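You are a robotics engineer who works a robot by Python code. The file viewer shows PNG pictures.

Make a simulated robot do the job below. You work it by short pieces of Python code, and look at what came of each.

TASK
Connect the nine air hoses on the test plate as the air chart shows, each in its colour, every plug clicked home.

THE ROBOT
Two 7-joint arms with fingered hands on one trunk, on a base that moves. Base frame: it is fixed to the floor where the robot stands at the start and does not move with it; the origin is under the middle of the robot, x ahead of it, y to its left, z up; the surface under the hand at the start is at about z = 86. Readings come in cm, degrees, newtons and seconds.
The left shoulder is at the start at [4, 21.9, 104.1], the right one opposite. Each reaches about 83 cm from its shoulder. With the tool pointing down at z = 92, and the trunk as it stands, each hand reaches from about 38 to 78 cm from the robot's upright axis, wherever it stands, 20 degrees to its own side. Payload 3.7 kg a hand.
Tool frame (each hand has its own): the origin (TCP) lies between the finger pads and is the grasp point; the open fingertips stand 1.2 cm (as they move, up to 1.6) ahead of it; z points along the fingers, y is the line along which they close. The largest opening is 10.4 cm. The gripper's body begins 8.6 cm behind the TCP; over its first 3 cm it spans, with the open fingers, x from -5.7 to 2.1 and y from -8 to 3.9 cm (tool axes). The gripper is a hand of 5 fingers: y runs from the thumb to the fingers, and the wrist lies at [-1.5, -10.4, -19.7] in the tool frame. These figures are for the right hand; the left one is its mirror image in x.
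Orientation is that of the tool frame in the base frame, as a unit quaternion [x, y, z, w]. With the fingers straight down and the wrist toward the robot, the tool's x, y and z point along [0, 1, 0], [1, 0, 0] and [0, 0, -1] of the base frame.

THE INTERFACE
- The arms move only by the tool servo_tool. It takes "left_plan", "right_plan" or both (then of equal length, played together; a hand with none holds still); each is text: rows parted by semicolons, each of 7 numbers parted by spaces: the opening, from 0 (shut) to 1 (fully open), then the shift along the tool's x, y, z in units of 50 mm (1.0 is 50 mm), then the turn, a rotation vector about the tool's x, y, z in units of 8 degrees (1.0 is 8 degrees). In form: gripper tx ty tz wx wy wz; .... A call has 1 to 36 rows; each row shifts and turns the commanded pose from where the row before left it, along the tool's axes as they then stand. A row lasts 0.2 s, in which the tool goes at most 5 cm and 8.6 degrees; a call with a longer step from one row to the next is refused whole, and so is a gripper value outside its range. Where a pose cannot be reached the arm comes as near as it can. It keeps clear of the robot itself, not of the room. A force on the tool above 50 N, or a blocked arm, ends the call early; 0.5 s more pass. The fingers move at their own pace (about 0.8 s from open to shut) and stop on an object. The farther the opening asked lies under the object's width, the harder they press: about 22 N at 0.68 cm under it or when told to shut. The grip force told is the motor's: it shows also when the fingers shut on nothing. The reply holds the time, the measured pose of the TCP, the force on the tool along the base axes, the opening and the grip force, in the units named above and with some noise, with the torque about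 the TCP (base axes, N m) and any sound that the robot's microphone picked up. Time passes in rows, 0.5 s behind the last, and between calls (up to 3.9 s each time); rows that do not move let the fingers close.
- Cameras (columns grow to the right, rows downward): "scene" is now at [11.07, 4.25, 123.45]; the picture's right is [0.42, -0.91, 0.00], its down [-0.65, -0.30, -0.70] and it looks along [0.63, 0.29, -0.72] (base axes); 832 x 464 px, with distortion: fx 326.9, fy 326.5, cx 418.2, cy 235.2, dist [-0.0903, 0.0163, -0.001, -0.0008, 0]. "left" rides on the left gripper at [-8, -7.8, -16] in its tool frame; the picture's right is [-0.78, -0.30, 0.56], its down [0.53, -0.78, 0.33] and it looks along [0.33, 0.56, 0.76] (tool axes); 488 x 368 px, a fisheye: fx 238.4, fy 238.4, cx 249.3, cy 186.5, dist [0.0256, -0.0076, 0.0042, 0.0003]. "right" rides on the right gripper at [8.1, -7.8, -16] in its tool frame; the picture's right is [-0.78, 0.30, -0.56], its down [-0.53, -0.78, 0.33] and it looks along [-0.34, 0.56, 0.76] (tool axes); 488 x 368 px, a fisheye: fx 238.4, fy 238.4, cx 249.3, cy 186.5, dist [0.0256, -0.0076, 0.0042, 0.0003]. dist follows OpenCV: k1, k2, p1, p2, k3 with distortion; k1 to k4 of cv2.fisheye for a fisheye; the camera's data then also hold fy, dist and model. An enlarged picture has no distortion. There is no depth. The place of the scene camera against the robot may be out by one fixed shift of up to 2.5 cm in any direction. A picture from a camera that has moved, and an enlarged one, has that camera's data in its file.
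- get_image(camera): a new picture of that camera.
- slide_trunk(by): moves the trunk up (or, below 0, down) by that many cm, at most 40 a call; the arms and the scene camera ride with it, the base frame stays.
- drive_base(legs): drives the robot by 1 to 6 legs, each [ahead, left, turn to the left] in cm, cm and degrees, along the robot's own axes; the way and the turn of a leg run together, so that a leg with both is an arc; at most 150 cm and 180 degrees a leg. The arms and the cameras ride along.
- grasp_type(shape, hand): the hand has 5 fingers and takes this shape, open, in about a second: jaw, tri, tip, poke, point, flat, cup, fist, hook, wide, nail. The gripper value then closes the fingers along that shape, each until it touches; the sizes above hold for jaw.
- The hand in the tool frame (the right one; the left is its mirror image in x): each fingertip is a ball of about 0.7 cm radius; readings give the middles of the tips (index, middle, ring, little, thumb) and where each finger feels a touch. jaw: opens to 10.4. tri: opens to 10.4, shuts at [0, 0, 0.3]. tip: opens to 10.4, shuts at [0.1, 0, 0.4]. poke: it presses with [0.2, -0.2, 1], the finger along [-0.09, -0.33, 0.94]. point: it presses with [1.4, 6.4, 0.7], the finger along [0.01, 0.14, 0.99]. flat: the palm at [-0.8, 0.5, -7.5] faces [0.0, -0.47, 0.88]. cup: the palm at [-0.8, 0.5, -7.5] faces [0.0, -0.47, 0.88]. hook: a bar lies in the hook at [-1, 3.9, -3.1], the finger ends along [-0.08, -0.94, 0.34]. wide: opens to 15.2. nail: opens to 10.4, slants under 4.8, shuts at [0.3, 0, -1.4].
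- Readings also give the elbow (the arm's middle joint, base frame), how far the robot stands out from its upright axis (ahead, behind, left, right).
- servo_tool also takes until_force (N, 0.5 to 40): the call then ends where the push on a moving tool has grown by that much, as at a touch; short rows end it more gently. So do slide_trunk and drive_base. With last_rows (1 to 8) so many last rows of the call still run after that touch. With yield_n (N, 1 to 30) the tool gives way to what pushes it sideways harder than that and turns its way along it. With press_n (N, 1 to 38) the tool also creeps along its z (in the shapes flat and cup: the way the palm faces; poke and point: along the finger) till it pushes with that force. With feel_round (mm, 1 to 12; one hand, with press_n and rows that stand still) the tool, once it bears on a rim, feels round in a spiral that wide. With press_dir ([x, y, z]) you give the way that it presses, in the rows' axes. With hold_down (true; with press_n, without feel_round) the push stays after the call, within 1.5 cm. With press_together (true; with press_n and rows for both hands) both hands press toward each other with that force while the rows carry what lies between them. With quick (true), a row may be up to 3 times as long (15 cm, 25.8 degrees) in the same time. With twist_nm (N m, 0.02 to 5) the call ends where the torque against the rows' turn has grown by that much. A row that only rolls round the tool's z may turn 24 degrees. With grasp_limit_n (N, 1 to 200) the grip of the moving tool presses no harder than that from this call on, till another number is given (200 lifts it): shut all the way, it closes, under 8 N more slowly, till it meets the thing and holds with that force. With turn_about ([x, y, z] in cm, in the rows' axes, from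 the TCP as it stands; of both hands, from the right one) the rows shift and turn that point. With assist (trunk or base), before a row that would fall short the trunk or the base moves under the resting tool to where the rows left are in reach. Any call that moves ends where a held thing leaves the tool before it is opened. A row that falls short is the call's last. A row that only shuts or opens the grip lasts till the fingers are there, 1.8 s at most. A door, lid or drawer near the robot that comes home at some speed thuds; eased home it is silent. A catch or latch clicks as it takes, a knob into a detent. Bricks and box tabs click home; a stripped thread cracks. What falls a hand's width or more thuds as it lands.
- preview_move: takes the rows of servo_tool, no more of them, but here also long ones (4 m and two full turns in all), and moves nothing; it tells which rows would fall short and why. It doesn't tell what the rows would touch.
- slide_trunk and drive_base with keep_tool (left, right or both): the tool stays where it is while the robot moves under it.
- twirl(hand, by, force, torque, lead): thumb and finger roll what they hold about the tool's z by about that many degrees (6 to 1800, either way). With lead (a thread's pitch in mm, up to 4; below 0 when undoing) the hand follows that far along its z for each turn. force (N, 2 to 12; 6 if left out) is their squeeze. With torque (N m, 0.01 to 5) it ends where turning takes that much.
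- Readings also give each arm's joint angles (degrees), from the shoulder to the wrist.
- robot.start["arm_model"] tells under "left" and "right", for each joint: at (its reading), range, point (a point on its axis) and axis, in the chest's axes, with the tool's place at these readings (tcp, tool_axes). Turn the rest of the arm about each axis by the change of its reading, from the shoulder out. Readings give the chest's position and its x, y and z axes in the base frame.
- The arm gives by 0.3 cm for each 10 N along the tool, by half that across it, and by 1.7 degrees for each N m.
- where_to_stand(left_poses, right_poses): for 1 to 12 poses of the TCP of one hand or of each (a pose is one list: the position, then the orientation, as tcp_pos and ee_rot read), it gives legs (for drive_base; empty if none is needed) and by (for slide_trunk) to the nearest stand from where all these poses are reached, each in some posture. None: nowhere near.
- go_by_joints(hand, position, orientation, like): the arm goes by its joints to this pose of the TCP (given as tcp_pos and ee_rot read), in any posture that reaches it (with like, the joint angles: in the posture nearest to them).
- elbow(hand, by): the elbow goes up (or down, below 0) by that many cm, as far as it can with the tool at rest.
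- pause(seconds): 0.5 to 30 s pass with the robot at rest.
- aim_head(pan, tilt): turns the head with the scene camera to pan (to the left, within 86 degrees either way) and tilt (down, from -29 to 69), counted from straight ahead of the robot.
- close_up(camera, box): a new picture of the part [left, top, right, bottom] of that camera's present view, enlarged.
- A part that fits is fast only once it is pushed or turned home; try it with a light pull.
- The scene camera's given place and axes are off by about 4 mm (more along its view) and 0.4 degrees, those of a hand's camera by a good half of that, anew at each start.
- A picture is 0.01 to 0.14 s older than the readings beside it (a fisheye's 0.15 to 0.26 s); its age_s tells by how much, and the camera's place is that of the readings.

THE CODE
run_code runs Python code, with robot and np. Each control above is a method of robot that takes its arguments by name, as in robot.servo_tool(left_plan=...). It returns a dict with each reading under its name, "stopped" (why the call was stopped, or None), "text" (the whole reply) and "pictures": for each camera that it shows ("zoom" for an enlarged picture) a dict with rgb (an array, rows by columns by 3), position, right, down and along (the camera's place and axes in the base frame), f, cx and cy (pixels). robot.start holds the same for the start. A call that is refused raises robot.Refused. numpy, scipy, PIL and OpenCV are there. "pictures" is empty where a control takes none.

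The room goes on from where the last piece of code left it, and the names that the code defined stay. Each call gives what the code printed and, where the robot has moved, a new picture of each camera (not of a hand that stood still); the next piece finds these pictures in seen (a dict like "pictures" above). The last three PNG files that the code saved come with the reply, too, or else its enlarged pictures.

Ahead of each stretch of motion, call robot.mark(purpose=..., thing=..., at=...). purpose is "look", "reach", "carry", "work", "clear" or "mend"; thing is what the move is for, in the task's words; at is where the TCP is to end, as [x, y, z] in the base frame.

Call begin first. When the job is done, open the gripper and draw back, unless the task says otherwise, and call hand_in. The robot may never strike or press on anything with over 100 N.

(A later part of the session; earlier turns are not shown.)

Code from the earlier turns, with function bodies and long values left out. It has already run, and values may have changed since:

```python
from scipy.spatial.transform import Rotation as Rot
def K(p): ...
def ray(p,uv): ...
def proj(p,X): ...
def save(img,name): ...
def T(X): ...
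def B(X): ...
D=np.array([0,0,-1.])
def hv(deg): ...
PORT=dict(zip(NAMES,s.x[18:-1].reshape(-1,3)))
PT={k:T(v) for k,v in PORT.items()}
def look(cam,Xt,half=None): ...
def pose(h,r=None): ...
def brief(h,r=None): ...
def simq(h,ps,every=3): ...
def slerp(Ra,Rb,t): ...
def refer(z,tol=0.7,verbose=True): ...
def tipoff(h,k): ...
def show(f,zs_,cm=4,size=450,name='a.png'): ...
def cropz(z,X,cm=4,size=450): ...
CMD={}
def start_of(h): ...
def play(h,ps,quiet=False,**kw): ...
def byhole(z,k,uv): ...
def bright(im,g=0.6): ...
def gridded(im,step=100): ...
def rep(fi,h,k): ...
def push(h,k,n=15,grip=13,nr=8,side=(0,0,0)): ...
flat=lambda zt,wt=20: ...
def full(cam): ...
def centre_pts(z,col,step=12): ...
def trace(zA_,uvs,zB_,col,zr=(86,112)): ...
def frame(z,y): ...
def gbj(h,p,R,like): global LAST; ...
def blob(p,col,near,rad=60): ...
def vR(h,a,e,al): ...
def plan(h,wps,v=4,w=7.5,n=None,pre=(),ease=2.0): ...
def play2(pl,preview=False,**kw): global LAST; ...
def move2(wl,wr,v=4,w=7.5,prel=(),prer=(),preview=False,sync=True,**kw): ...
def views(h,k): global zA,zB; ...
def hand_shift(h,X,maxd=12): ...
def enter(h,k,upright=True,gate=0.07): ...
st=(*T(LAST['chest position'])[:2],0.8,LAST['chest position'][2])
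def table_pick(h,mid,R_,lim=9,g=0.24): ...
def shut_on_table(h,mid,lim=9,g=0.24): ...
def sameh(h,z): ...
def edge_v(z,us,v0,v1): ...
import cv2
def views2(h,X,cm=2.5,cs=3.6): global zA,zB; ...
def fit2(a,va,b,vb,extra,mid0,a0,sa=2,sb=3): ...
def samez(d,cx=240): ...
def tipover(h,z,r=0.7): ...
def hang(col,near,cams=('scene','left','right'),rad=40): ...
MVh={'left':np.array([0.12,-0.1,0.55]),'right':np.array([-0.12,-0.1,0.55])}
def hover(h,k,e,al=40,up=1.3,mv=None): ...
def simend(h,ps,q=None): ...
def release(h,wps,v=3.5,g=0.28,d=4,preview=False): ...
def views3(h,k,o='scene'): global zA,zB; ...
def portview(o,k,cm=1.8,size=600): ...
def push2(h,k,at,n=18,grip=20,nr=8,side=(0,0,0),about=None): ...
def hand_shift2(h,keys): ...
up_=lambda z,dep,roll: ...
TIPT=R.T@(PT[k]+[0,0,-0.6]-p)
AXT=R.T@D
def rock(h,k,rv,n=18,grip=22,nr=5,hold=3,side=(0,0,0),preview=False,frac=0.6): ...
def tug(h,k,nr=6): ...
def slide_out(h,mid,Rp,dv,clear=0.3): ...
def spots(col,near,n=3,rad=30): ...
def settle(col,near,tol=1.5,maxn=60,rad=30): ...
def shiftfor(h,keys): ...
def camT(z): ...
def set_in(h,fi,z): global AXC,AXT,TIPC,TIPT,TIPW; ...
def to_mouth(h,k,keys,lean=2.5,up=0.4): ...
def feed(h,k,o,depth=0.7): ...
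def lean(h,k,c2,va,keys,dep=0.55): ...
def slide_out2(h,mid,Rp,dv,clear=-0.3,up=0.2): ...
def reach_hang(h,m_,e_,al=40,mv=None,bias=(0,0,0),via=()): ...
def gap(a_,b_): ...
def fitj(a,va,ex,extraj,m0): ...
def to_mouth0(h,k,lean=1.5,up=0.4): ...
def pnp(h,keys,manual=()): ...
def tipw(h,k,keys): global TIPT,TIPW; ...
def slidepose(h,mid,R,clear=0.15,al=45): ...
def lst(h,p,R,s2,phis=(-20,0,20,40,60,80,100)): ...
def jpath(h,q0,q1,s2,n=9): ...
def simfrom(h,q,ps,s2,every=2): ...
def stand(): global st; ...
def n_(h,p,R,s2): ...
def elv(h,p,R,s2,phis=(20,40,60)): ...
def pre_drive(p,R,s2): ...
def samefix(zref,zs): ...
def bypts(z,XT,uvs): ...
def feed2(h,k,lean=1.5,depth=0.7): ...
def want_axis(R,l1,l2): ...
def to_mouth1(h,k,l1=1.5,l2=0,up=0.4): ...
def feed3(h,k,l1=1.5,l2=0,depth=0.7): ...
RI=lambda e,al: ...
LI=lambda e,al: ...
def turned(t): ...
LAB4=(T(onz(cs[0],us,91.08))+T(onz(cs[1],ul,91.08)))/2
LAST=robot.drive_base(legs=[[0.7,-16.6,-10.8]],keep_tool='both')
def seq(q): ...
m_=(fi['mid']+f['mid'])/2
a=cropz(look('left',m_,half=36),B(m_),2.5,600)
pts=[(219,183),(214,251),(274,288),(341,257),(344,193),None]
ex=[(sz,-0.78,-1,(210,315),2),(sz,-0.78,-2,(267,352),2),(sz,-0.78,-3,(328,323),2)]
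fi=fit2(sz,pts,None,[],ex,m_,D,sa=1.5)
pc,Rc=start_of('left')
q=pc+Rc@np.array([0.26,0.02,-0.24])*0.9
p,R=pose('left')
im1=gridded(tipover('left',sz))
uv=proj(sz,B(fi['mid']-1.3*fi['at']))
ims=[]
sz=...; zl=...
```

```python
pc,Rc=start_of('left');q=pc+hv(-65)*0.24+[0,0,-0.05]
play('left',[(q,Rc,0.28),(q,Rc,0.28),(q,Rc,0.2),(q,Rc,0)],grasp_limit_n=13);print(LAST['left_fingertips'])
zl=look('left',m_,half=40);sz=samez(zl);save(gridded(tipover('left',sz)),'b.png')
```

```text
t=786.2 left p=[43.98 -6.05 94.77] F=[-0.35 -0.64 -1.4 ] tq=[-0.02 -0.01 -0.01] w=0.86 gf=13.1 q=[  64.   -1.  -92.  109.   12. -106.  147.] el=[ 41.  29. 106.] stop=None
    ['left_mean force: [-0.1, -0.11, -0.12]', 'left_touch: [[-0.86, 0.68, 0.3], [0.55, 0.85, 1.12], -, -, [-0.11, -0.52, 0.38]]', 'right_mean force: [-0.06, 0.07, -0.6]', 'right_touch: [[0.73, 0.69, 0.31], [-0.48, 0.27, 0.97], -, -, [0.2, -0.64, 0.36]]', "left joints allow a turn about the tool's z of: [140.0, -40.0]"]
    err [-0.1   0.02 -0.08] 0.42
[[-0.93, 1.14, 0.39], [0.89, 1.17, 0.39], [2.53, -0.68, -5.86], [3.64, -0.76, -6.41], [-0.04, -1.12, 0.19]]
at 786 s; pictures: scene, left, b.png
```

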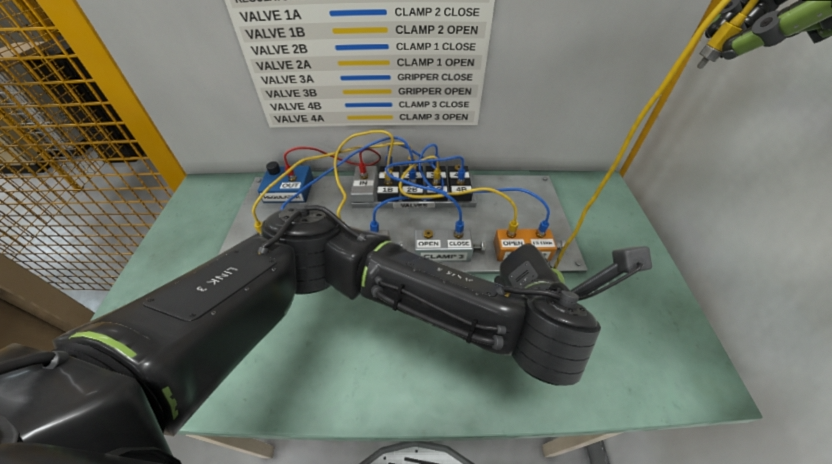

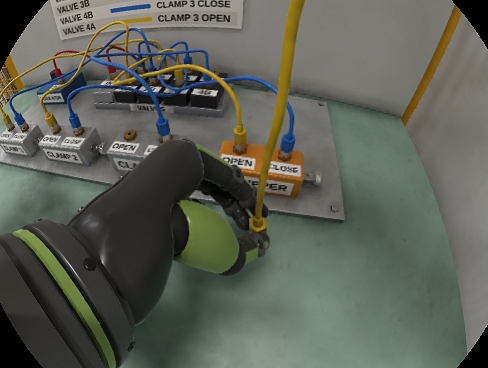

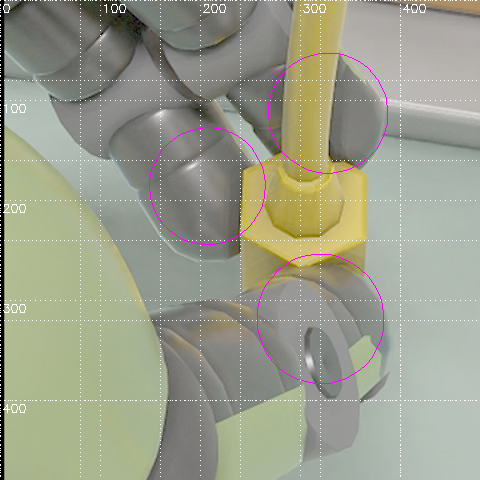

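```python
p,R=pose('right');X=p+R@MVh['right']
zA=look('right',X,half=36);a=cropz(zA,B(X),2.5,600);save(gridded(bright(a['rgb'],.6)),'a.png')
pr,Rr=hover('right','4A',85,32,up=1.8,mv=np.array([0.1,0.3,0.9]));pl0,Rl0=start_of('left');pr0,Rr0=start_of('right')
Rl=LI(-62,40)
wr=[(np.array([60,-5,115]),slerp(Rr0,Rr,0.6),0),(pr+[-1.5,-2.5,7],Rr,0),(pr,Rr,0)]
wl_=[(np.array([45.5,4,98]),slerp(Rl0,Rl,0.6),0),(np.array([48.5,13.5,100.5]),Rl,0)]
b_=plan('right',wr,2.6,ease=3);n=len(b_);a_=plan('left',wl_,3.2,n=n-4,ease=3);a_+= [a_[-1]]*4
print(gap(a_,b_));print([int(np.linalg.norm(x[0]-y[0])) for x,y in zip(a_,b_)])
simq('right',b_);simq('left',a_);play2({'left':a_,'right':b_},True)
```

```text
[20, 19, 19, 19, 19, 19, 20, 21, 22, 24, 24, 24, 24, 25, 26, 27, 27, 28, 28, 27, 26, 25, 25]
[34, 33, 32, 30, 29, 27, 26, 25, 24, 24, 24, 24, 24, 25, 26, 27, 27, 28, 28, 28, 28, 28, 28]
0 True [  84.   50.  -26.  113.   86. -100.   73.] [ 22. -35. 119.]
3 True [ 78.  47. -30. 112.  80. -95.  69.] [ 23. -34. 117.]
6 True [ 74.  42. -35. 107.  72. -88.  64.] [ 26. -32. 115.]
9 True [ 71.  36. -40.  98.  66. -81.  58.] [ 28. -29. 113.]
12 True [ 71.  27. -44.  84.  62. -74.  51.] [ 31. -25. 112.]
15 True [ 73.  18. -47.  66.  61. -67.  42.] [ 34. -21. 112.]
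18 True [ 73.   8. -49.  47.  61. -58.  32.] [ 35. -16. 112.]
21 True [ 71.   3. -50.  38.  61. -51.  27.] [ 36. -13. 111.]
22 True [ 71.   3. -50.  38.  61. -50.  27.] [ 36. -13. 111.]
0 True [  64.   -0.  -92.  110.   12. -105.  147.] [ 41.  29. 106.]
3 True [  65.    4.  -91.  116.   13. -107.  147.] [ 42.  31. 107.]
6 True [  66.   11.  -89.  123.   14. -108.  147.] [ 43.  34. 107.]
9 True [  66.   17.  -88.  129.   16. -109.  146.] [ 43.  38. 108.]
12 True [  67.   25.  -86.  134.   18. -107.  145.] [ 43.  42. 109.]
15 True [  68.   33.  -84.  138.   20. -104.  143.] [ 42.  47. 110.]
18 True [  68.   37.  -83.  139.   21. -101.  142.] [ 41.  49. 111.]
21 True [  68.   37.  -83.  139.   21. -101.  142.] [ 41.  49. 111.]
22 True [  68.   37.  -83.  139.   21. -101.  142.] [ 41.  49. 111.]
23 rows ['every row is in reach']
at 786 s; pictures: scene, a.png
```

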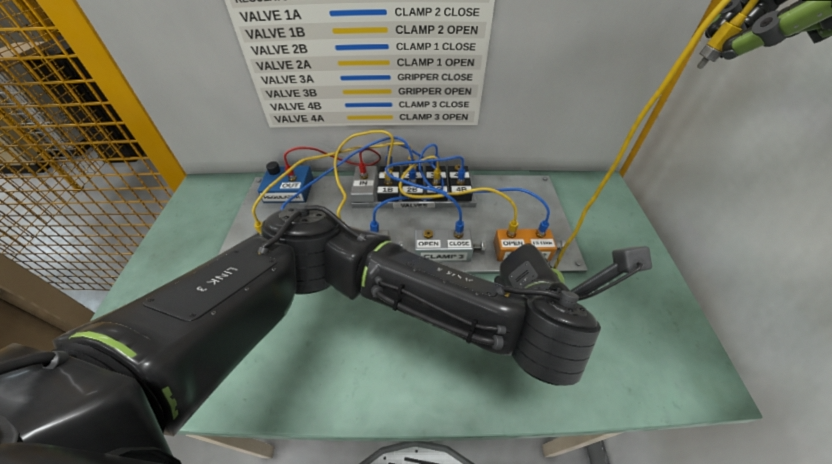

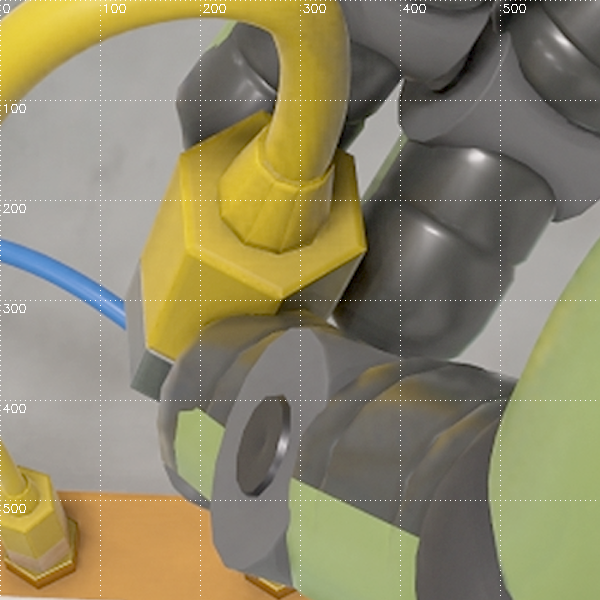

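```python
va=[(181,155),(187,253),(282,297),(366,252),(354,156),None]
ex=[(a,-0.78,0,(140,260),3),(a,-0.78,-1,(147,348),2),(a,0,-1,(131,388),3)]
fi=fit2(a,va,None,[],ex,X,D);rep(fi,'right','4A');show(fi,[a],cm=2.5,size=600)
p,R=pose('right');MIDT=R.T@(fi['mid']-p);AX0=R.T@fi['at'];print(np.degrees(np.arctan2(-AX0[0],AX0[2])),np.degrees(np.arcsin(AX0[1])))
for al in (15,20,25):
    pr,Rr=hover('right','4A',85,al,up=0,mv=MIDT);print(al,n_('right',pr,Rr,st),lst('right',pr,Rr,st,(60,80)))
```

```text
cost 2.8 axis [ 0.02  0.24 -0.97] | tool mid [ 0.53 -0.18  0.34] axis [-0.39 -0.07  0.92] | tip-port [-31.94 -14.67  35.61]
22.72765245310816 -3.997943003045564
15 -10..130 60 [76, -3, -63, 29, 55, -51, 30] el[37, -9, 114] | 80 [80, -2, -82, 29, 72, -46, 33] el[37, -10, 116]
20 -10..130 60 [75, -1, -63, 31, 60, -49, 29] el[37, -10, 113] | 80 [80, 1, -82, 31, 77, -44, 32] el[37, -11, 115]
25 -10..130 60 [74, 1, -63, 32, 66, -46, 28] el[36, -11, 113] | 80 [79, 2, -82, 32, 83, -41, 30] el[37, -12, 115]
at 786 s; pictures: a.png
```

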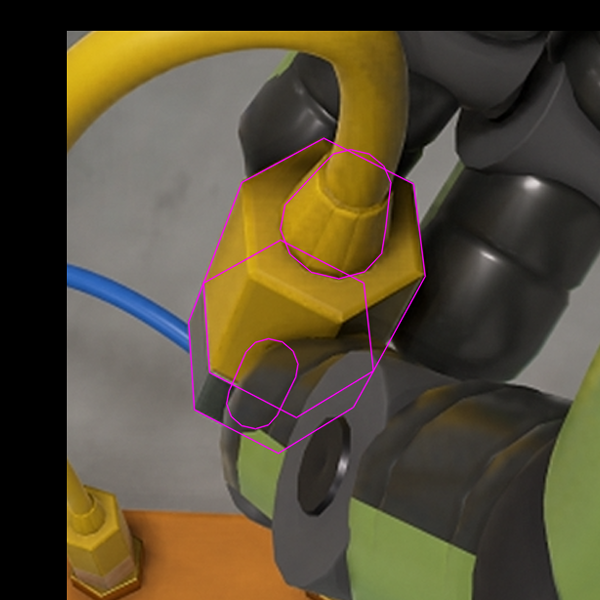

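```python
MIDT=np.array([0.3,0.2,0.8])
pr,Rr=hover('right','4A',87,24,up=1.8,mv=MIDT)
wr=[(np.array([60,-5,115]),slerp(Rr0,Rr,0.6),0),(pr+[-1.5,-3,7],Rr,0),(pr,Rr,0)]
b_=plan('right',wr,2.6,ease=3);n=len(b_);a_=plan('left',wl_,3.2,n=n-4,ease=3);a_+= [a_[-1]]*4
print(min(gap(a_,b_)),simend('right',b_))
robot.mark(purpose='carry',thing='yellow hose to valve 4A',at=B(pr).round(1).tolist())
play2({'left':a_,'right':b_},grasp_limit_n=13);print(LAST['right_fingertips'],LAST['left_fingertips'])
a,b=views3('right','4A','scene')
zl=refer(look('left',PT['4A']+[0,0,2],half=30));c=cropz(zl,B(PT['4A']+[0,0,2.5]),3.6,600)
zr=look('right',[74,6,91],half=50);cr=cropz(zr,B([74,6,91]),5.5,600)
save(np.hstack([gridded(bright(c['rgb'],.7)),gridded(bright(cr['rgb'],.8))]),'b.png');print(proj(cr,B(LAB4)),proj(cr,PORT['4A']))
```

```text
19 (True, array([ 74.,   0., -53.,  34.,  58., -53.,  25.]), 15, array([ 36., -11., 112.]))
t=792.0 left p=[ 48.26  13.62 100.57] F=[ 0.55 -0.74 -0.5 ] tq=[ 0.01  0.03 -0.02] w=0.74 gf=12.9 q=[  68.   36.  -82.  140.   21. -103.  142.] el=[ 41.  48. 110.] stop=None
    ['left_touch: [[-0.65, 0.67, 0.34], [0.64, 0.72, 1.11], -, -, [-0.1, -0.69, 0.42]]', 'right_touch: [[0.74, 0.79, 0.28], [-0.54, 0.38, 0.96], -, -, [0.11, -0.54, 0.24]]', "left joints allow a turn about the tool's z of: [360.0, -30.0]", "right joints allow a turn about the tool's z of: [30.0, -20.0]"]
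    err [ 0.24 -0.12 -0.07] 0.28
t=792.0 right p=[75.72  4.11 96.38] F=[-0.03  1.24  0.3 ] tq=[ 0.01 -0.   -0.02] w=0.62 gf=13.0 q=[ 73.   1. -51.  36.  56. -54.  26.] el=[ 36. -11. 112.] stop=None
    ['left_touch: [[-0.65, 0.67, 0.34], [0.64, 0.72, 1.11], -, -, [-0.1, -0.69, 0.42]]', 'right_touch: [[0.74, 0.79, 0.28], [-0.54, 0.38, 0.96], -, -, [0.11, -0.54, 0.24]]', "left joints allow a turn about the tool's z of: [360.0, -30.0]", "right joints allow a turn about the tool's z of: [30.0, -20.0]"]
    err [ 0.05  0.18 -0.02] 0.36
[[0.79, 1.14, 0.36], [-0.91, 0.52, 0.45], [-2.5, -0.41, -6.58], [-3.66, -0.61, -6.9], [0.01, -1.1, 0.2]] [[-0.77, 1.11, 0.44], [0.99, 0.95, 0.35], [2.51, -0.46, -6.52], [3.75, -0.62, -7.12], [0.11, -1.09, 0.33]]
refer ['4A'] shift [-0.01 -0.   -0.01] rest 0.0
refer ['4A'] shift [0.02 0.05 0.01] rest 0.0
[[261.43 238.1 ]
 [227.95 335.36]
 [156.07 526.68]
 [112.81 650.5 ]] [399.62 201.62]
at 792 s; pictures: scene, right, left, a.png, b.png
```

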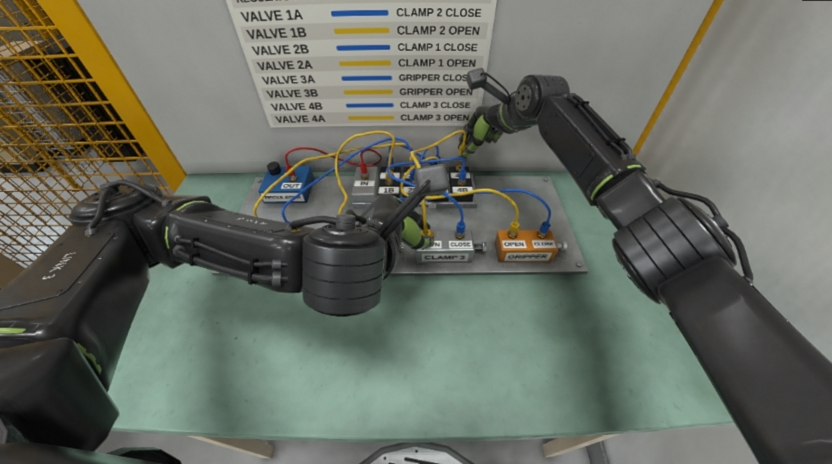

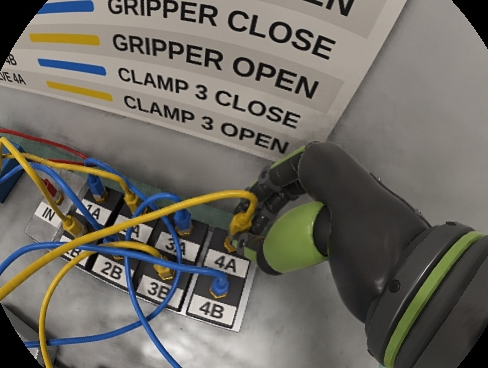

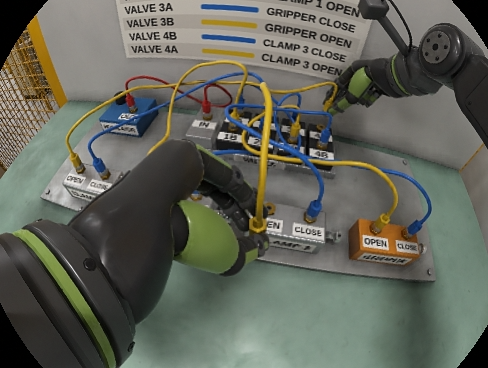

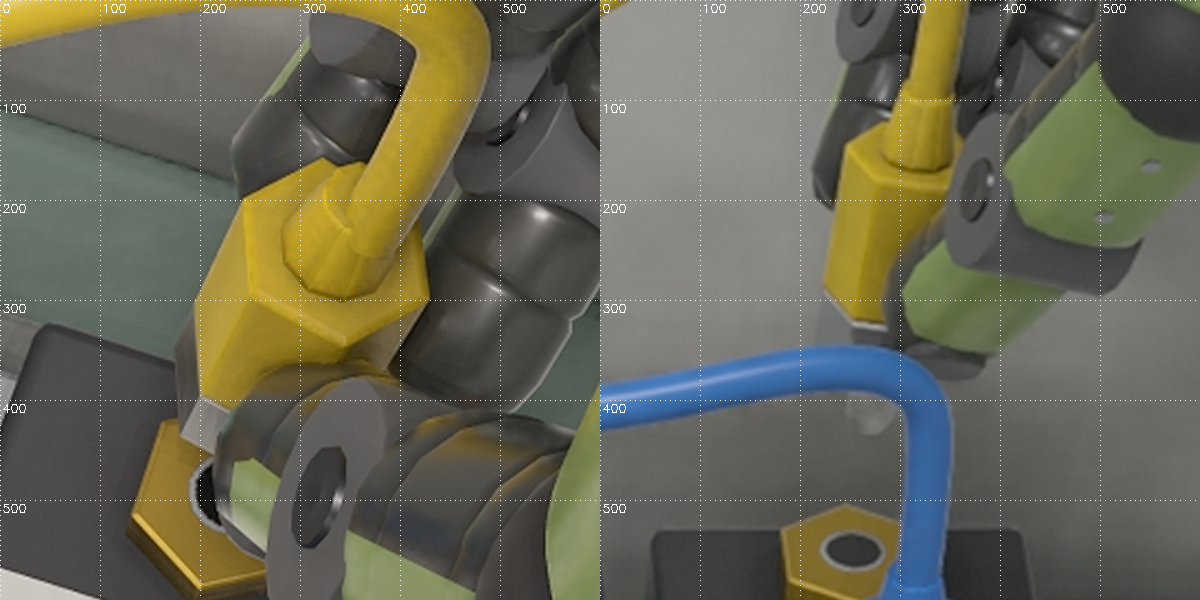

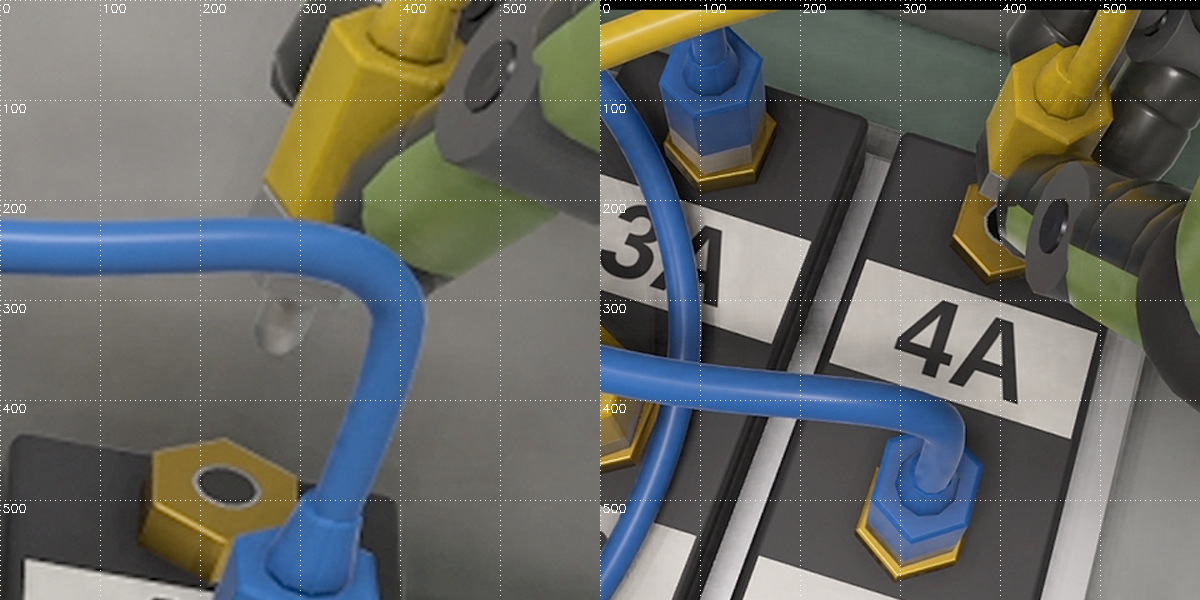

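```python
cr2=bypts(cr,np.r_[LAB4[:2],[PT['4A']]],np.array([(268,260),(230,362),(407,222)],float));a2=samefix(cr,cr2)(a)
p,R=pose('right');X=p+R@MIDT
va=[(243,202),(251,298),(346,347),(429,299),None,(322,158)]
ex=[(b,0.75,None,(271,419),3),(c,0.75,None,(277,337),3),(a2,-0.78,0,(195,300),3),(a2,-0.78,-1,(200,397),2),(a2,0,-1,(180,432),3)]
exj=[(b,-2.6,0,(246,143),3),(b,-2.6,1,(273,178),3),(b,-0.78,0,(224,287),3),(b,-0.78,1,(252,319),3),(c,-2.6,0,(332,20),3),(c,-2.6,1,(358,66),3),(c,-0.78,0,(265,182),3)]
fi=fitj(a2,va,ex,exj,X);rep(fi,'right','4A');show(fi,[a2,b,c],cm=2.6,size=500)
set_in('right',fi,a2)
dR=Rot.from_rotvec(np.cross(R@AXT,want_axis(R,1.5,0))).as_matrix();q_=PT['4A']+[0,0,0.4]-dR@R@TIPT;print(q_,simend('right',[(q_,dR@R,0),(q_+[0,0,-1.8],dR@R,0)]),dR@R)
```

```text
ref shift [[0.3, 0.23, 0.1], [0.38, 0.18, 0.09], [0.28, 0.24, 0.09]]
cost 34.3 axis [-0.09  0.07 -0.99] | tool mid [0.48 0.24 0.79] axis [-0.35 -0.09  0.93] | tip-port [-0.21  0.14  1.92]
[75.6   4.17 94.89] (True, array([ 67.,   4., -55.,  45.,  48., -47.,  32.]), 27, array([ 35., -13., 109.])) [[ 0.01  0.99  0.12]
 [ 0.94 -0.05  0.34]
 [ 0.35  0.11 -0.93]]
at 792 s; pictures: a.png
```

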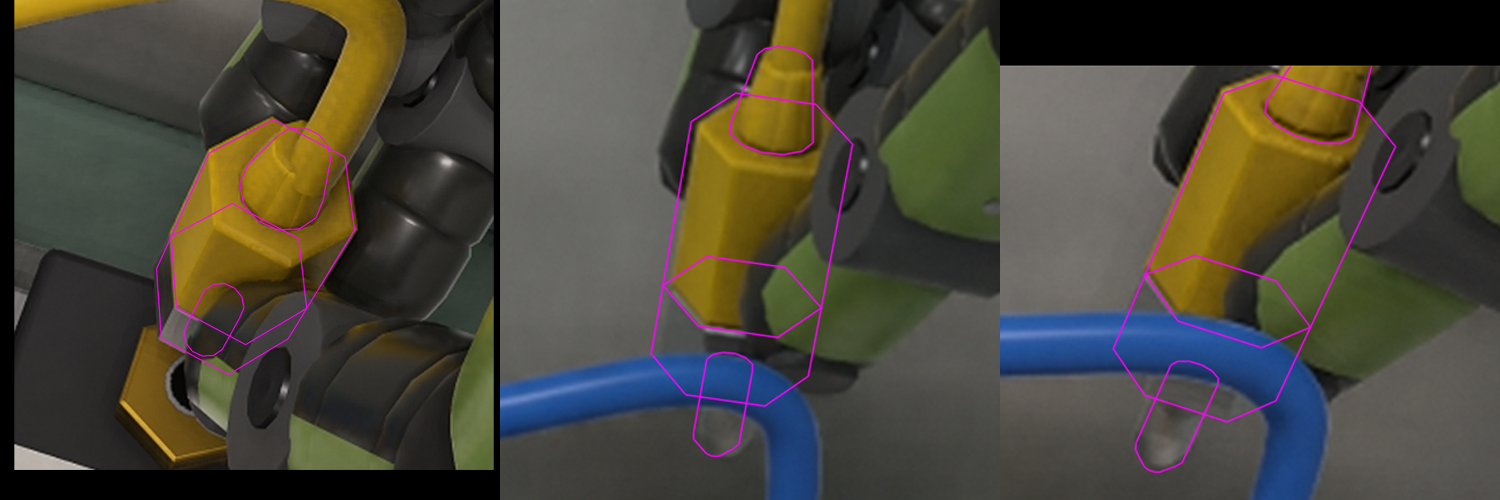

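```python
to_mouth1('right','4A',1.0,0,up=0.45)
MIDT=TIPT-2.3*AXT
a,b=views3('right','4A','scene')
zl=refer(look('left',PT['4A']+[0,0,2],half=30));c=cropz(zl,B(PT['4A']+[0,0,2.0]),3.6,600)
zr=look('right',[74,6,91],half=50);cr=cropz(zr,B([74,6,91]),5.5,600)
save(np.hstack([gridded(bright(c['rgb'],.7)),gridded(bright(cr['rgb'],.8))]),'b.png');print(proj(cr,B(LAB4)),proj(cr,PORT['4A']),proj(b,PORT['4A']),proj(c,PORT['4A']))
```

```text
t=793.1 right p=[75.57  4.15 94.91] F=[-0.7  -0.87 -0.4 ] tq=[-0.01  0.    0.04] w=0.62 gf=12.9 q=[ 69.   5. -57.  46.  50. -49.  33.] el=[ 35. -13. 110.] stop=None
    ['left_touch: [[-0.72, 0.59, 0.32], [0.58, 0.65, 1.03], -, -, [0.01, -0.67, 0.39]]', 'right_touch: [[0.73, 0.8, 0.35], [-0.44, 0.27, 1.05], -, -, [0.14, -0.59, 0.29]]', "right joints allow a turn about the tool's z of: [50.0, -30.0]"]
    err [0.08 0.12 0.03] 0.4
[-0.05  0.    0.42]
refer ['4A'] shift [-0.02 -0.   -0.03] rest 0.0
refer ['4A'] shift [-0.03 -0.04 -0.03] rest 0.0
[[262.06 238.26]
 [228.35 332.09]
 [153.6  522.65]
 [106.85 650.62]] [400.55 205.16] [279.64 449.58] [241.56 447.96]
at 793 s; pictures: scene, right, a.png, b.png
```

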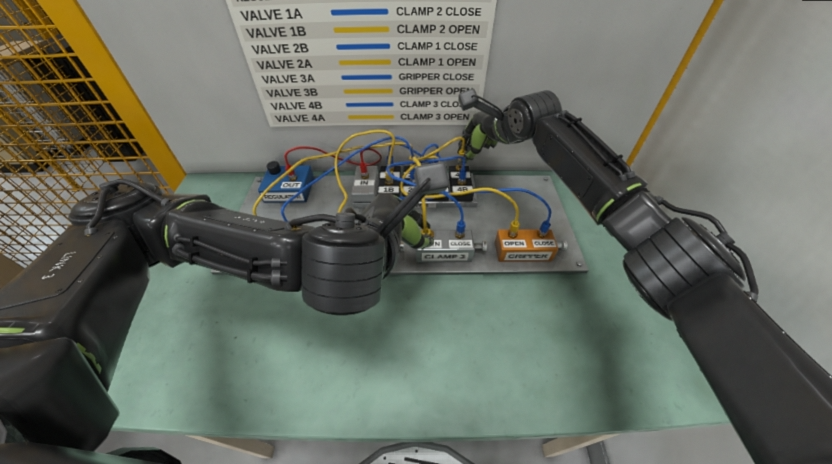

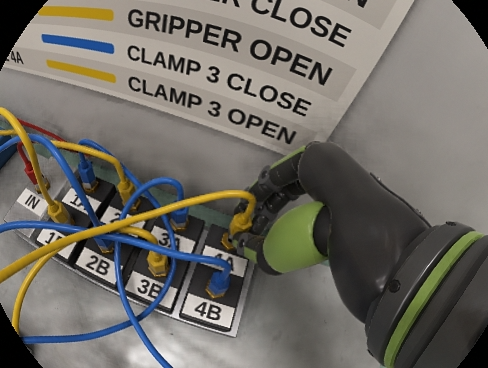

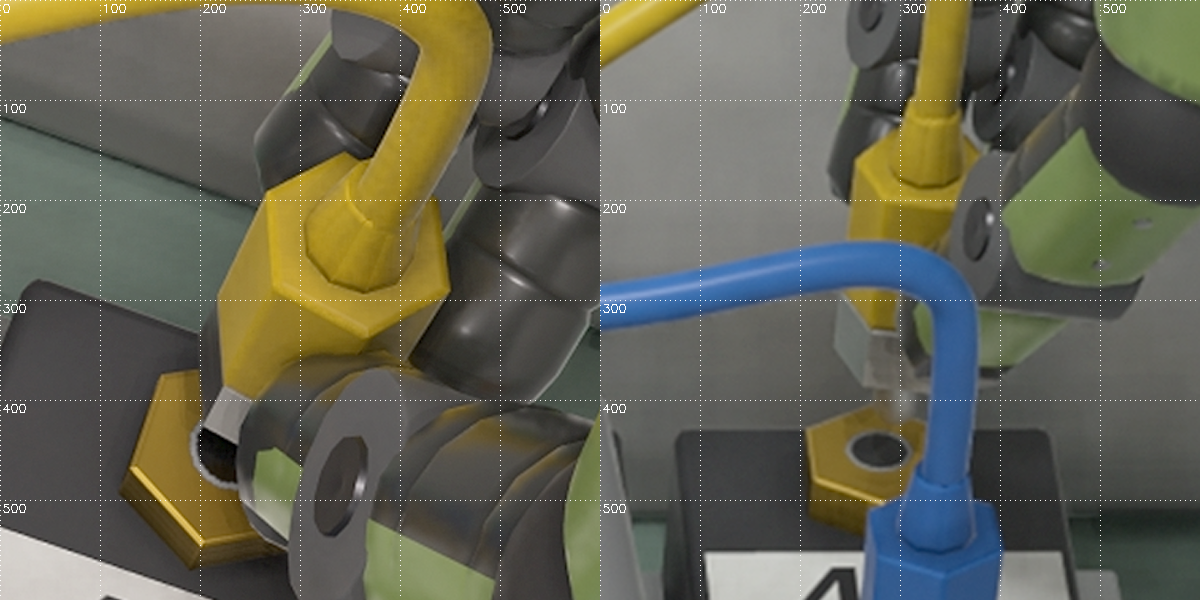

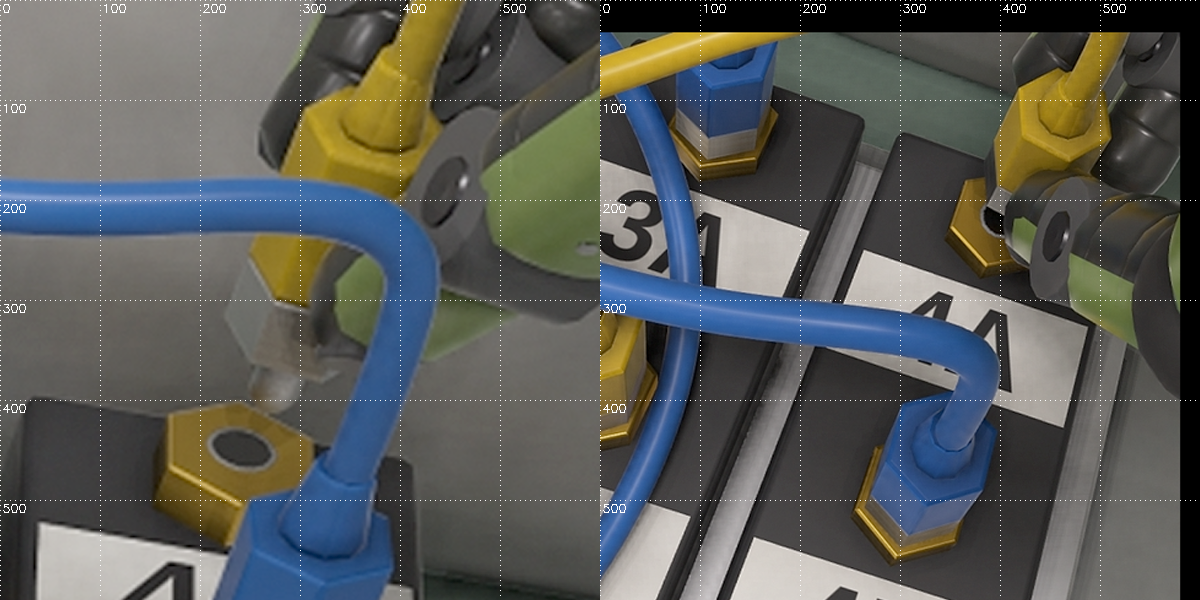

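```python
cr2=bypts(cr,np.r_[LAB4[:2],[PT['4A']]],np.array([(262,252),(221,347),(402,218)],float));a2=samefix(cr,cr2)(a)
a2=byhole(a2,'4A',(229,451))
p,R=pose('right');X=p+R@MIDT
va=[(267,192),(273,289),(367,338),(450,290),(440,196),(345,152)]
ex=[(b,0.75,None,(299,409),3),(c,0.75,None,(273,392),3),(a2,-0.78,0,(218,296),3),(a2,-0.78,-1,(224,386),2),(a2,0,-1,(202,424),3)]
exj=[(b,-2.6,0,(256,160),3),(b,-2.6,1,(283,198),3),(b,-0.78,1,(267,330),3),(b,0,0,(234,350),3),(b,0,1,(263,385),3),(c,-2.6,0,(307,107),3),(c,-2.6,1,(333,155),3),(c,-0.78,0,(245,256),3),(c,-0.78,1,(275,300),3),(c,0,0,(224,317),3),(c,0,1,(251,362),3)]
fi=fitj(a2,va,ex,exj,X);rep(fi,'right','4A');show(fi,[a2,b,c],cm=2.6,size=500)
```

```text
ref shift [[0.2, 0.08, 0.09], [0.24, -0.03, 0.08], [0.19, 0.1, 0.08]]
hole shift [-0.01  0.01 -0.  ]
cost 51.7 axis [ 0.01  0.01 -1.  ] | tool mid [0.4  0.35 0.69] axis [-0.35 -0.1   0.93] | tip-port [ 0.02 -0.11  0.49]
at 793 s; pictures: a.png
```

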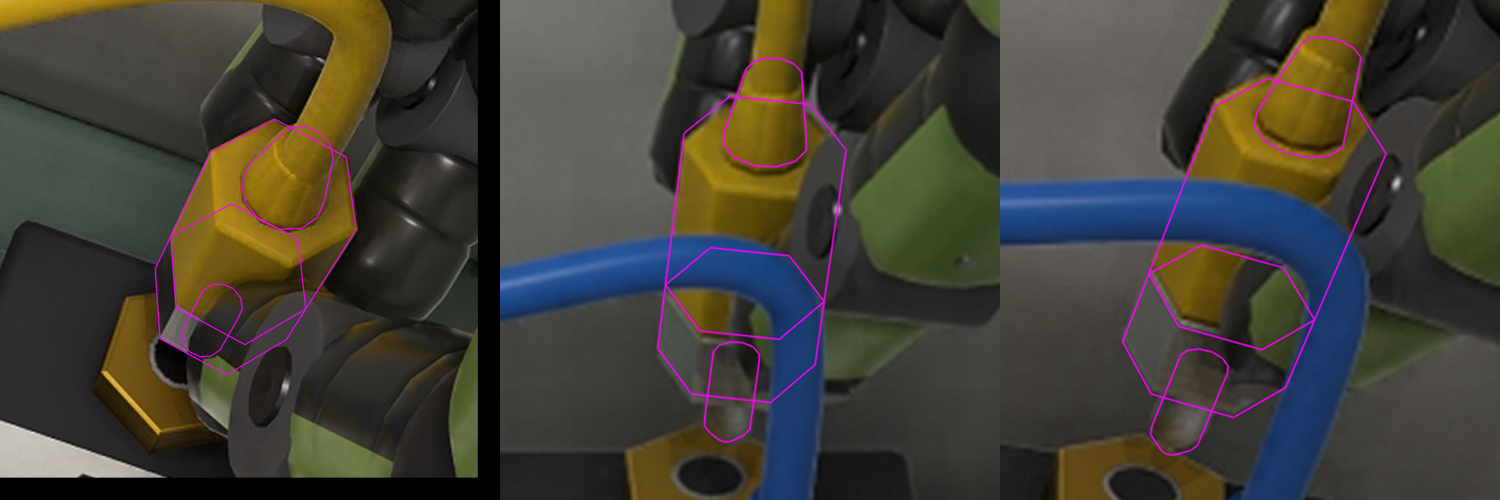

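```python
set_in('right',fi,a2);feed3('right','4A',1.5,0)
if tipoff('right','4A')[2]<-0.2:
    print(push('right','4A',n=15,grip=15))
```

```text
t=794.9 right p=[75.58  4.37 94.15] F=[ 1.55 -0.86  0.8 ] tq=[-0.03 -0.02  0.03] w=0.66 gf=12.9 q=[ 68.   5. -58.  48.  48. -48.  35.] el=[ 35. -14. 109.] stop=stopped in row 5 (right hand): the force on the tool changed by as much as was asked; the commanded pose now lies on the row's line, as far along as the tool got
    ['left_touch: [[-0.72, 0.64, 0.3], [0.47, 0.65, 1.07], -, -, [-0.04, -0.69, 0.46]]', 'right_touch: [[0.69, 0.76, 0.27], [-0.53, 0.26, 1.12], -, -, [0.18, -0.62, 0.3]]', "right joints allow a turn about the tool's z of: [50.0, -30.0]", "stopped in row 5 (right hand): the force on the tool changed by as much as was asked; the commanded pose now lies on the row's line, as far along as the tool got"]
    err [-0.    0.02 -0.41] 0.13
tip-port [ 0.09  0.08 -0.27]
t=796.8 right p=[75.35  4.35 93.31] F=[-2.13 -1.78 10.3 ] tq=[0.02 0.02 0.02] w=0.6 gf=14.8 q=[ 67.   5. -57.  47.  48. -46.  34.] el=[ 35. -13. 109.] stop=None
    ['left_mean force: [0.02, 0.21, -0.19]', 'left_touch: [[-0.76, 0.67, 0.37], [0.57, 0.69, 1.14], -, -, [-0.24, -0.67, 0.51]]', 'right_mean force: [0.39, -1.45, 8.79]', 'right_touch: [[0.8, 0.91, 0.36], -, -, -, [0.17, -0.47, 0.32]]', "right joints allow a turn about the tool's z of: [50.0, -20.0]", 'heard: snap']
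    err [0.23 0.02 0.84] 0.51
tip-port [-0.12  0.07 -1.1 ] [[0.91, 1.22, 0.4], [-0.99, -0.02, 0.02], [-2.5, -0.41, -6.58], [-3.66, -0.61, -6.9], [0.0, -0.9, 0.18]]
True
at 797 s; pictures: scene, right
```

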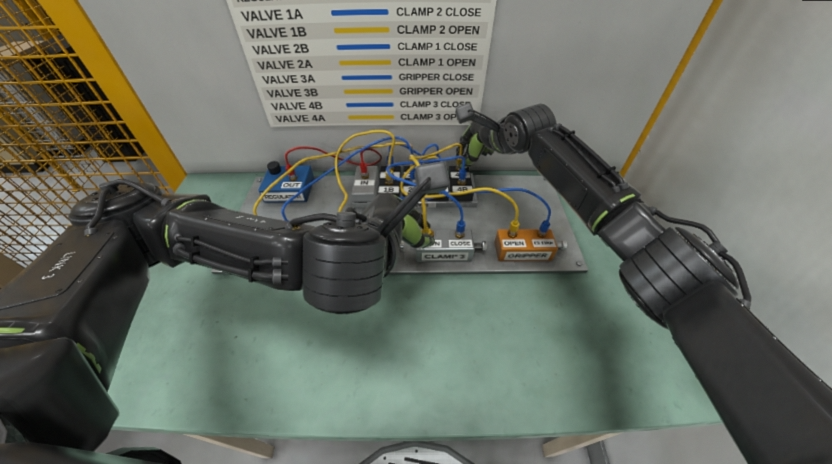

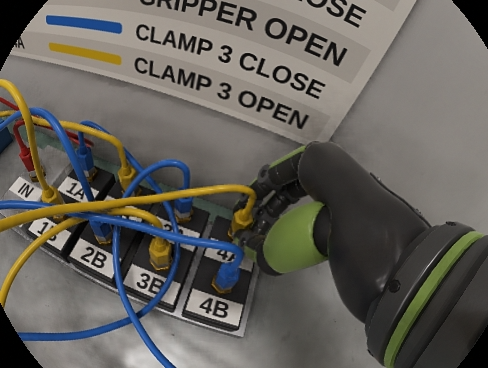

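```python
print(tug('right','4A',5))
a,b=views3('right','4A','scene')
p,R=pose('left');X=p+R@MVh['left']
zA=look('left',X,half=36);aL=cropz(zA,B(X),2.5,600)
z2=look('left',[58,12,100],half=100);save(np.hstack([gridded(bright(aL['rgb'],.6)),cv2.resize(z2['rgb'],(796,600))]),'b.png')
```

```text
t=798.0 right p=[75.6   4.48 93.51] F=[-0.02 -0.1  -7.2 ] tq=[-0.05  0.07  0.02] w=0.52 gf=15.3 q=[ 68.   5. -57.  48.  47. -48.  35.] el=[ 35. -14. 109.] stop=None
    ['left_mean force: [0.01, -0.07, -0.3]', 'left_touch: [[-0.7, 0.51, 0.31], [0.43, 0.75, 1.14], -, -, [-0.13, -0.72, 0.35]]', 'right_mean force: [0.08, -0.95, -1.12]', 'right_touch: [[0.61, 0.87, 0.32], -, -, -, [0.14, -0.48, 0.43]]', "right joints allow a turn about the tool's z of: [50.0, -30.0]"]
    err [-0.24 -0.13 -0.2 ] 0.98
tip-port [ 0.09  0.17 -0.91]
-7.2
at 798 s; pictures: scene, a.png, b.png
```

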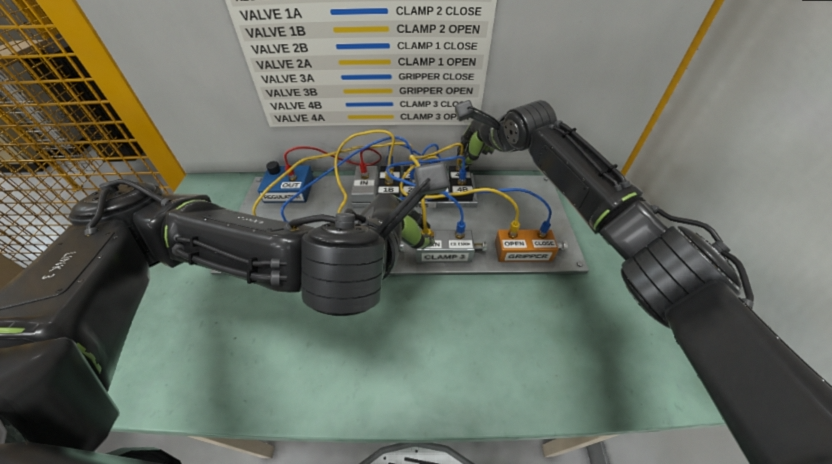

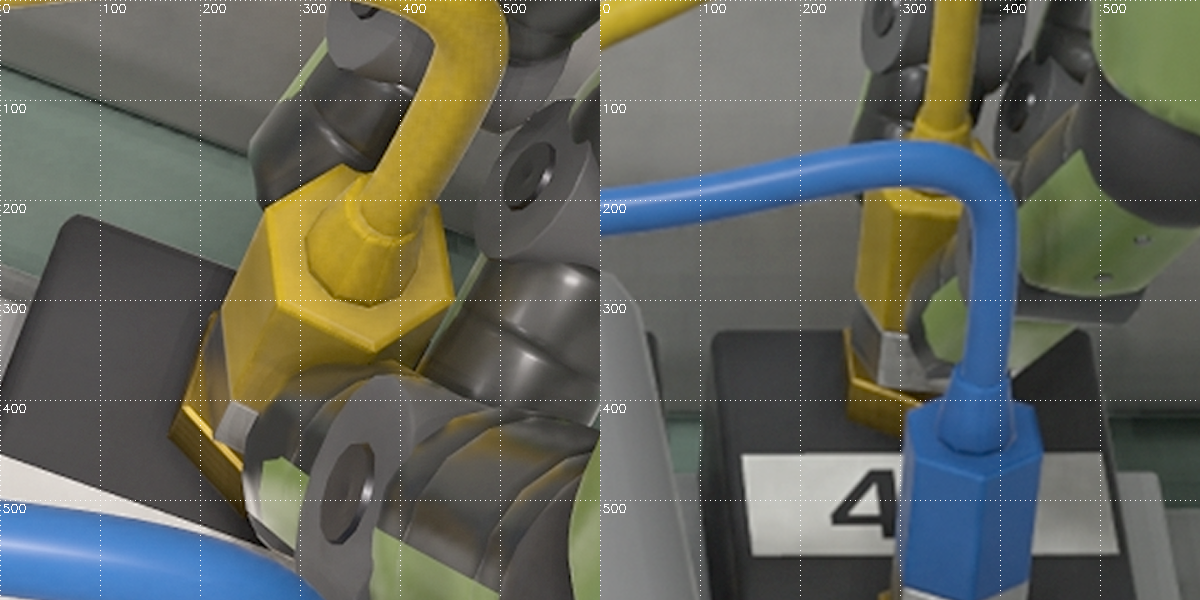

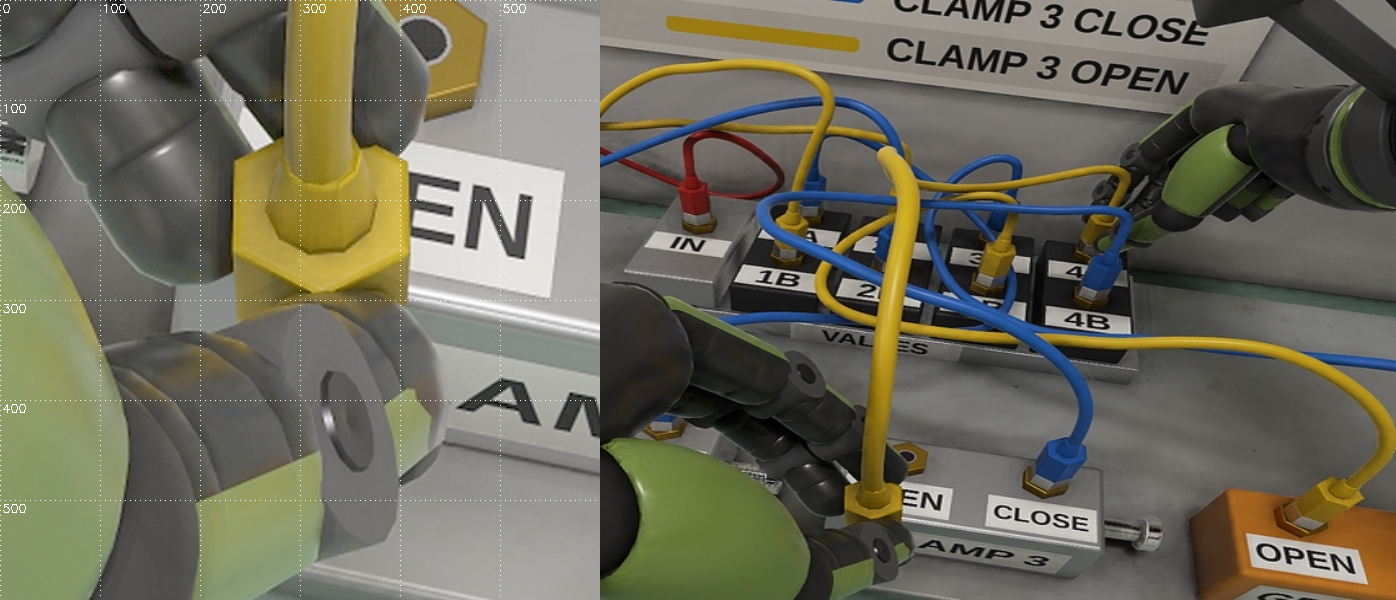

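```python
p,R=pose('left');X=p+R@MVh['left']
fi=fit2(aL,[(234,161),(232,253),(320,293),(410,251),(406,158),None],None,[],[(aL,None,-1,(237,320),2),(aL,None,-3,(407,300),2)],X,D);rep(fi,'left','C3O')
MIDT=np.array([0.1,-0.05,0.75])
ph,Rhh=hover('left','C3O',-56,36,up=1.8,mv=MIDT);print(ph)
a_=plan('left',[(np.array([52,13.3,98]),slerp(R,Rhh,0.6),0),(ph,Rhh,0)],v=1.4,ease=2.5)
CMD.pop('right',None);p,R=pose('right');pw=np.array([72,-4,103.5]);Rw=RI(80,30)
b_=plan('right',[(p+[-0.1,-2.2,2.6],R,0.22),(pw,Rw,0.3)],v=2.2,pre=(0.22,0.22))
print(len(a_),len(b_));a_=[(*start_of('left'),0)]*3+a_
N=max(len(a_),len(b_));a_+=[a_[-1]]*(N-len(a_));b_+=[b_[-1]]*(N-len(b_));print(gap(a_,b_));simq('left',a_,3);simq('right',b_,3);play2({'left':a_,'right':b_},True)
```

```text
cost 3.3 axis [-0.   -0.11 -0.99] | tool mid [-0.02  0.03  0.75] axis [ 0.56 -0.05  0.83] | tip-port [-7.75  0.65  6.03]
[56.15 12.61 96.46]
9 11
[20, 20, 21, 21, 23, 24, 25, 24, 24, 23, 23, 22]
0 True [  68.   37.  -82.  140.   21. -103.  142.] [ 41.  48. 110.]
3 True [  68.   37.  -82.  140.   21. -103.  142.] [ 41.  48. 110.]
6 True [  67.   36.  -83.  133.   20. -100.  141.] [ 42.  48. 110.]
9 True [ 68.  34. -83. 124.  21. -96. 139.] [ 42.  47. 110.]
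11 True [ 68.  33. -83. 122.  21. -95. 139.] [ 42.  47. 110.]
0 True [ 68.   5. -57.  47.  47. -47.  35.] [ 35. -14. 109.]
3 True [ 68.   7. -57.  49.  48. -49.  34.] [ 35. -15. 109.]
6 True [ 70.  12. -53.  55.  54. -56.  35.] [ 35. -18. 111.]
9 True [ 70.  19. -49.  63.  58. -63.  40.] [ 33. -21. 111.]
11 True [ 70.  20. -49.  64.  58. -64.  41.] [ 33. -22. 111.]
12 rows ['every row is in reach']
at 798 s; pictures: scene
```

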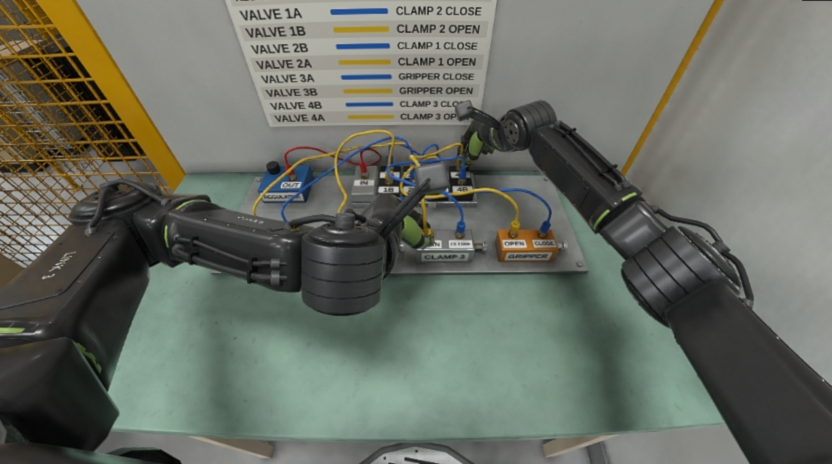

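```python
robot.mark(purpose='carry',thing='yellow hose to clamp 3 open',at=B(ph).round(1).tolist())
play2({'left':a_,'right':b_});print(LAST['left_fingertips'])
a,b=views3('left','C3O','right')
zs_=refer(look('scene',PT['C3O']+[0,0,2],half=45));c=cropz(zs_,B(PT['C3O']+[0,0,2]),4.2,600)
zr=look('left',PT['C3O']+[-1,-1,0],half=55);cr=cropz(zr,B(PT['C3O']+[-1,-1,0]),5.5,600)
save(np.hstack([gridded(bright(c['rgb'],.7)),gridded(bright(cr['rgb'],.8))]),'b.png');print(proj(cr,PORT['C3O']),proj(b,PORT['C3O']),proj(c,PORT['C3O']))
```

```text
t=802.9 left p=[55.95 12.63 96.36] F=[ 0.48 -0.62 -0.2 ] tq=[-0.02 -0.01 -0.01] w=0.72 gf=12.9 q=[ 68.  33. -83. 122.  21. -96. 138.] el=[ 42.  47. 110.] stop=None
    ['left_touch: [[-0.73, 0.56, 0.24], [0.54, 0.72, 1.1], -, -, [-0.03, -0.65, 0.43]]', "left joints allow a turn about the tool's z of: [360.0, -50.0]", "right joints allow a turn about the tool's z of: [60.0, -60.0]"]
    err [ 0.2  -0.02  0.1 ] 0.33
t=802.9 right p=[ 71.99  -4.04 103.78] F=[-0.36  0.69 -0.2 ] tq=[ 0.02  0.03 -0.02] w=2.89 gf=0.1 q=[ 70.  19. -47.  63.  58. -64.  40.] el=[ 33. -21. 111.] stop=None
    ['left_touch: [[-0.73, 0.56, 0.24], [0.54, 0.72, 1.1], -, -, [-0.03, -0.65, 0.43]]', "left joints allow a turn about the tool's z of: [360.0, -50.0]", "right joints allow a turn about the tool's z of: [60.0, -60.0]"]
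    err [ 0.01  0.04 -0.28] 0.3
[[-0.77, 1.11, 0.44], [0.99, 0.95, 0.35], [2.55, -0.43, -6.51], [3.75, -0.62, -7.12], [-0.06, -1.26, 0.38]]
refer ['C3O'] shift [ 0.09 -0.12 -0.09] rest 0.0
refer ['C3O'] shift [-0.03 -0.01 -0.03] rest 0.0
[260.72 231.29] [689.62 125.21] [296.23 393.31]
at 803 s; pictures: scene, right, left, a.png, b.png
```

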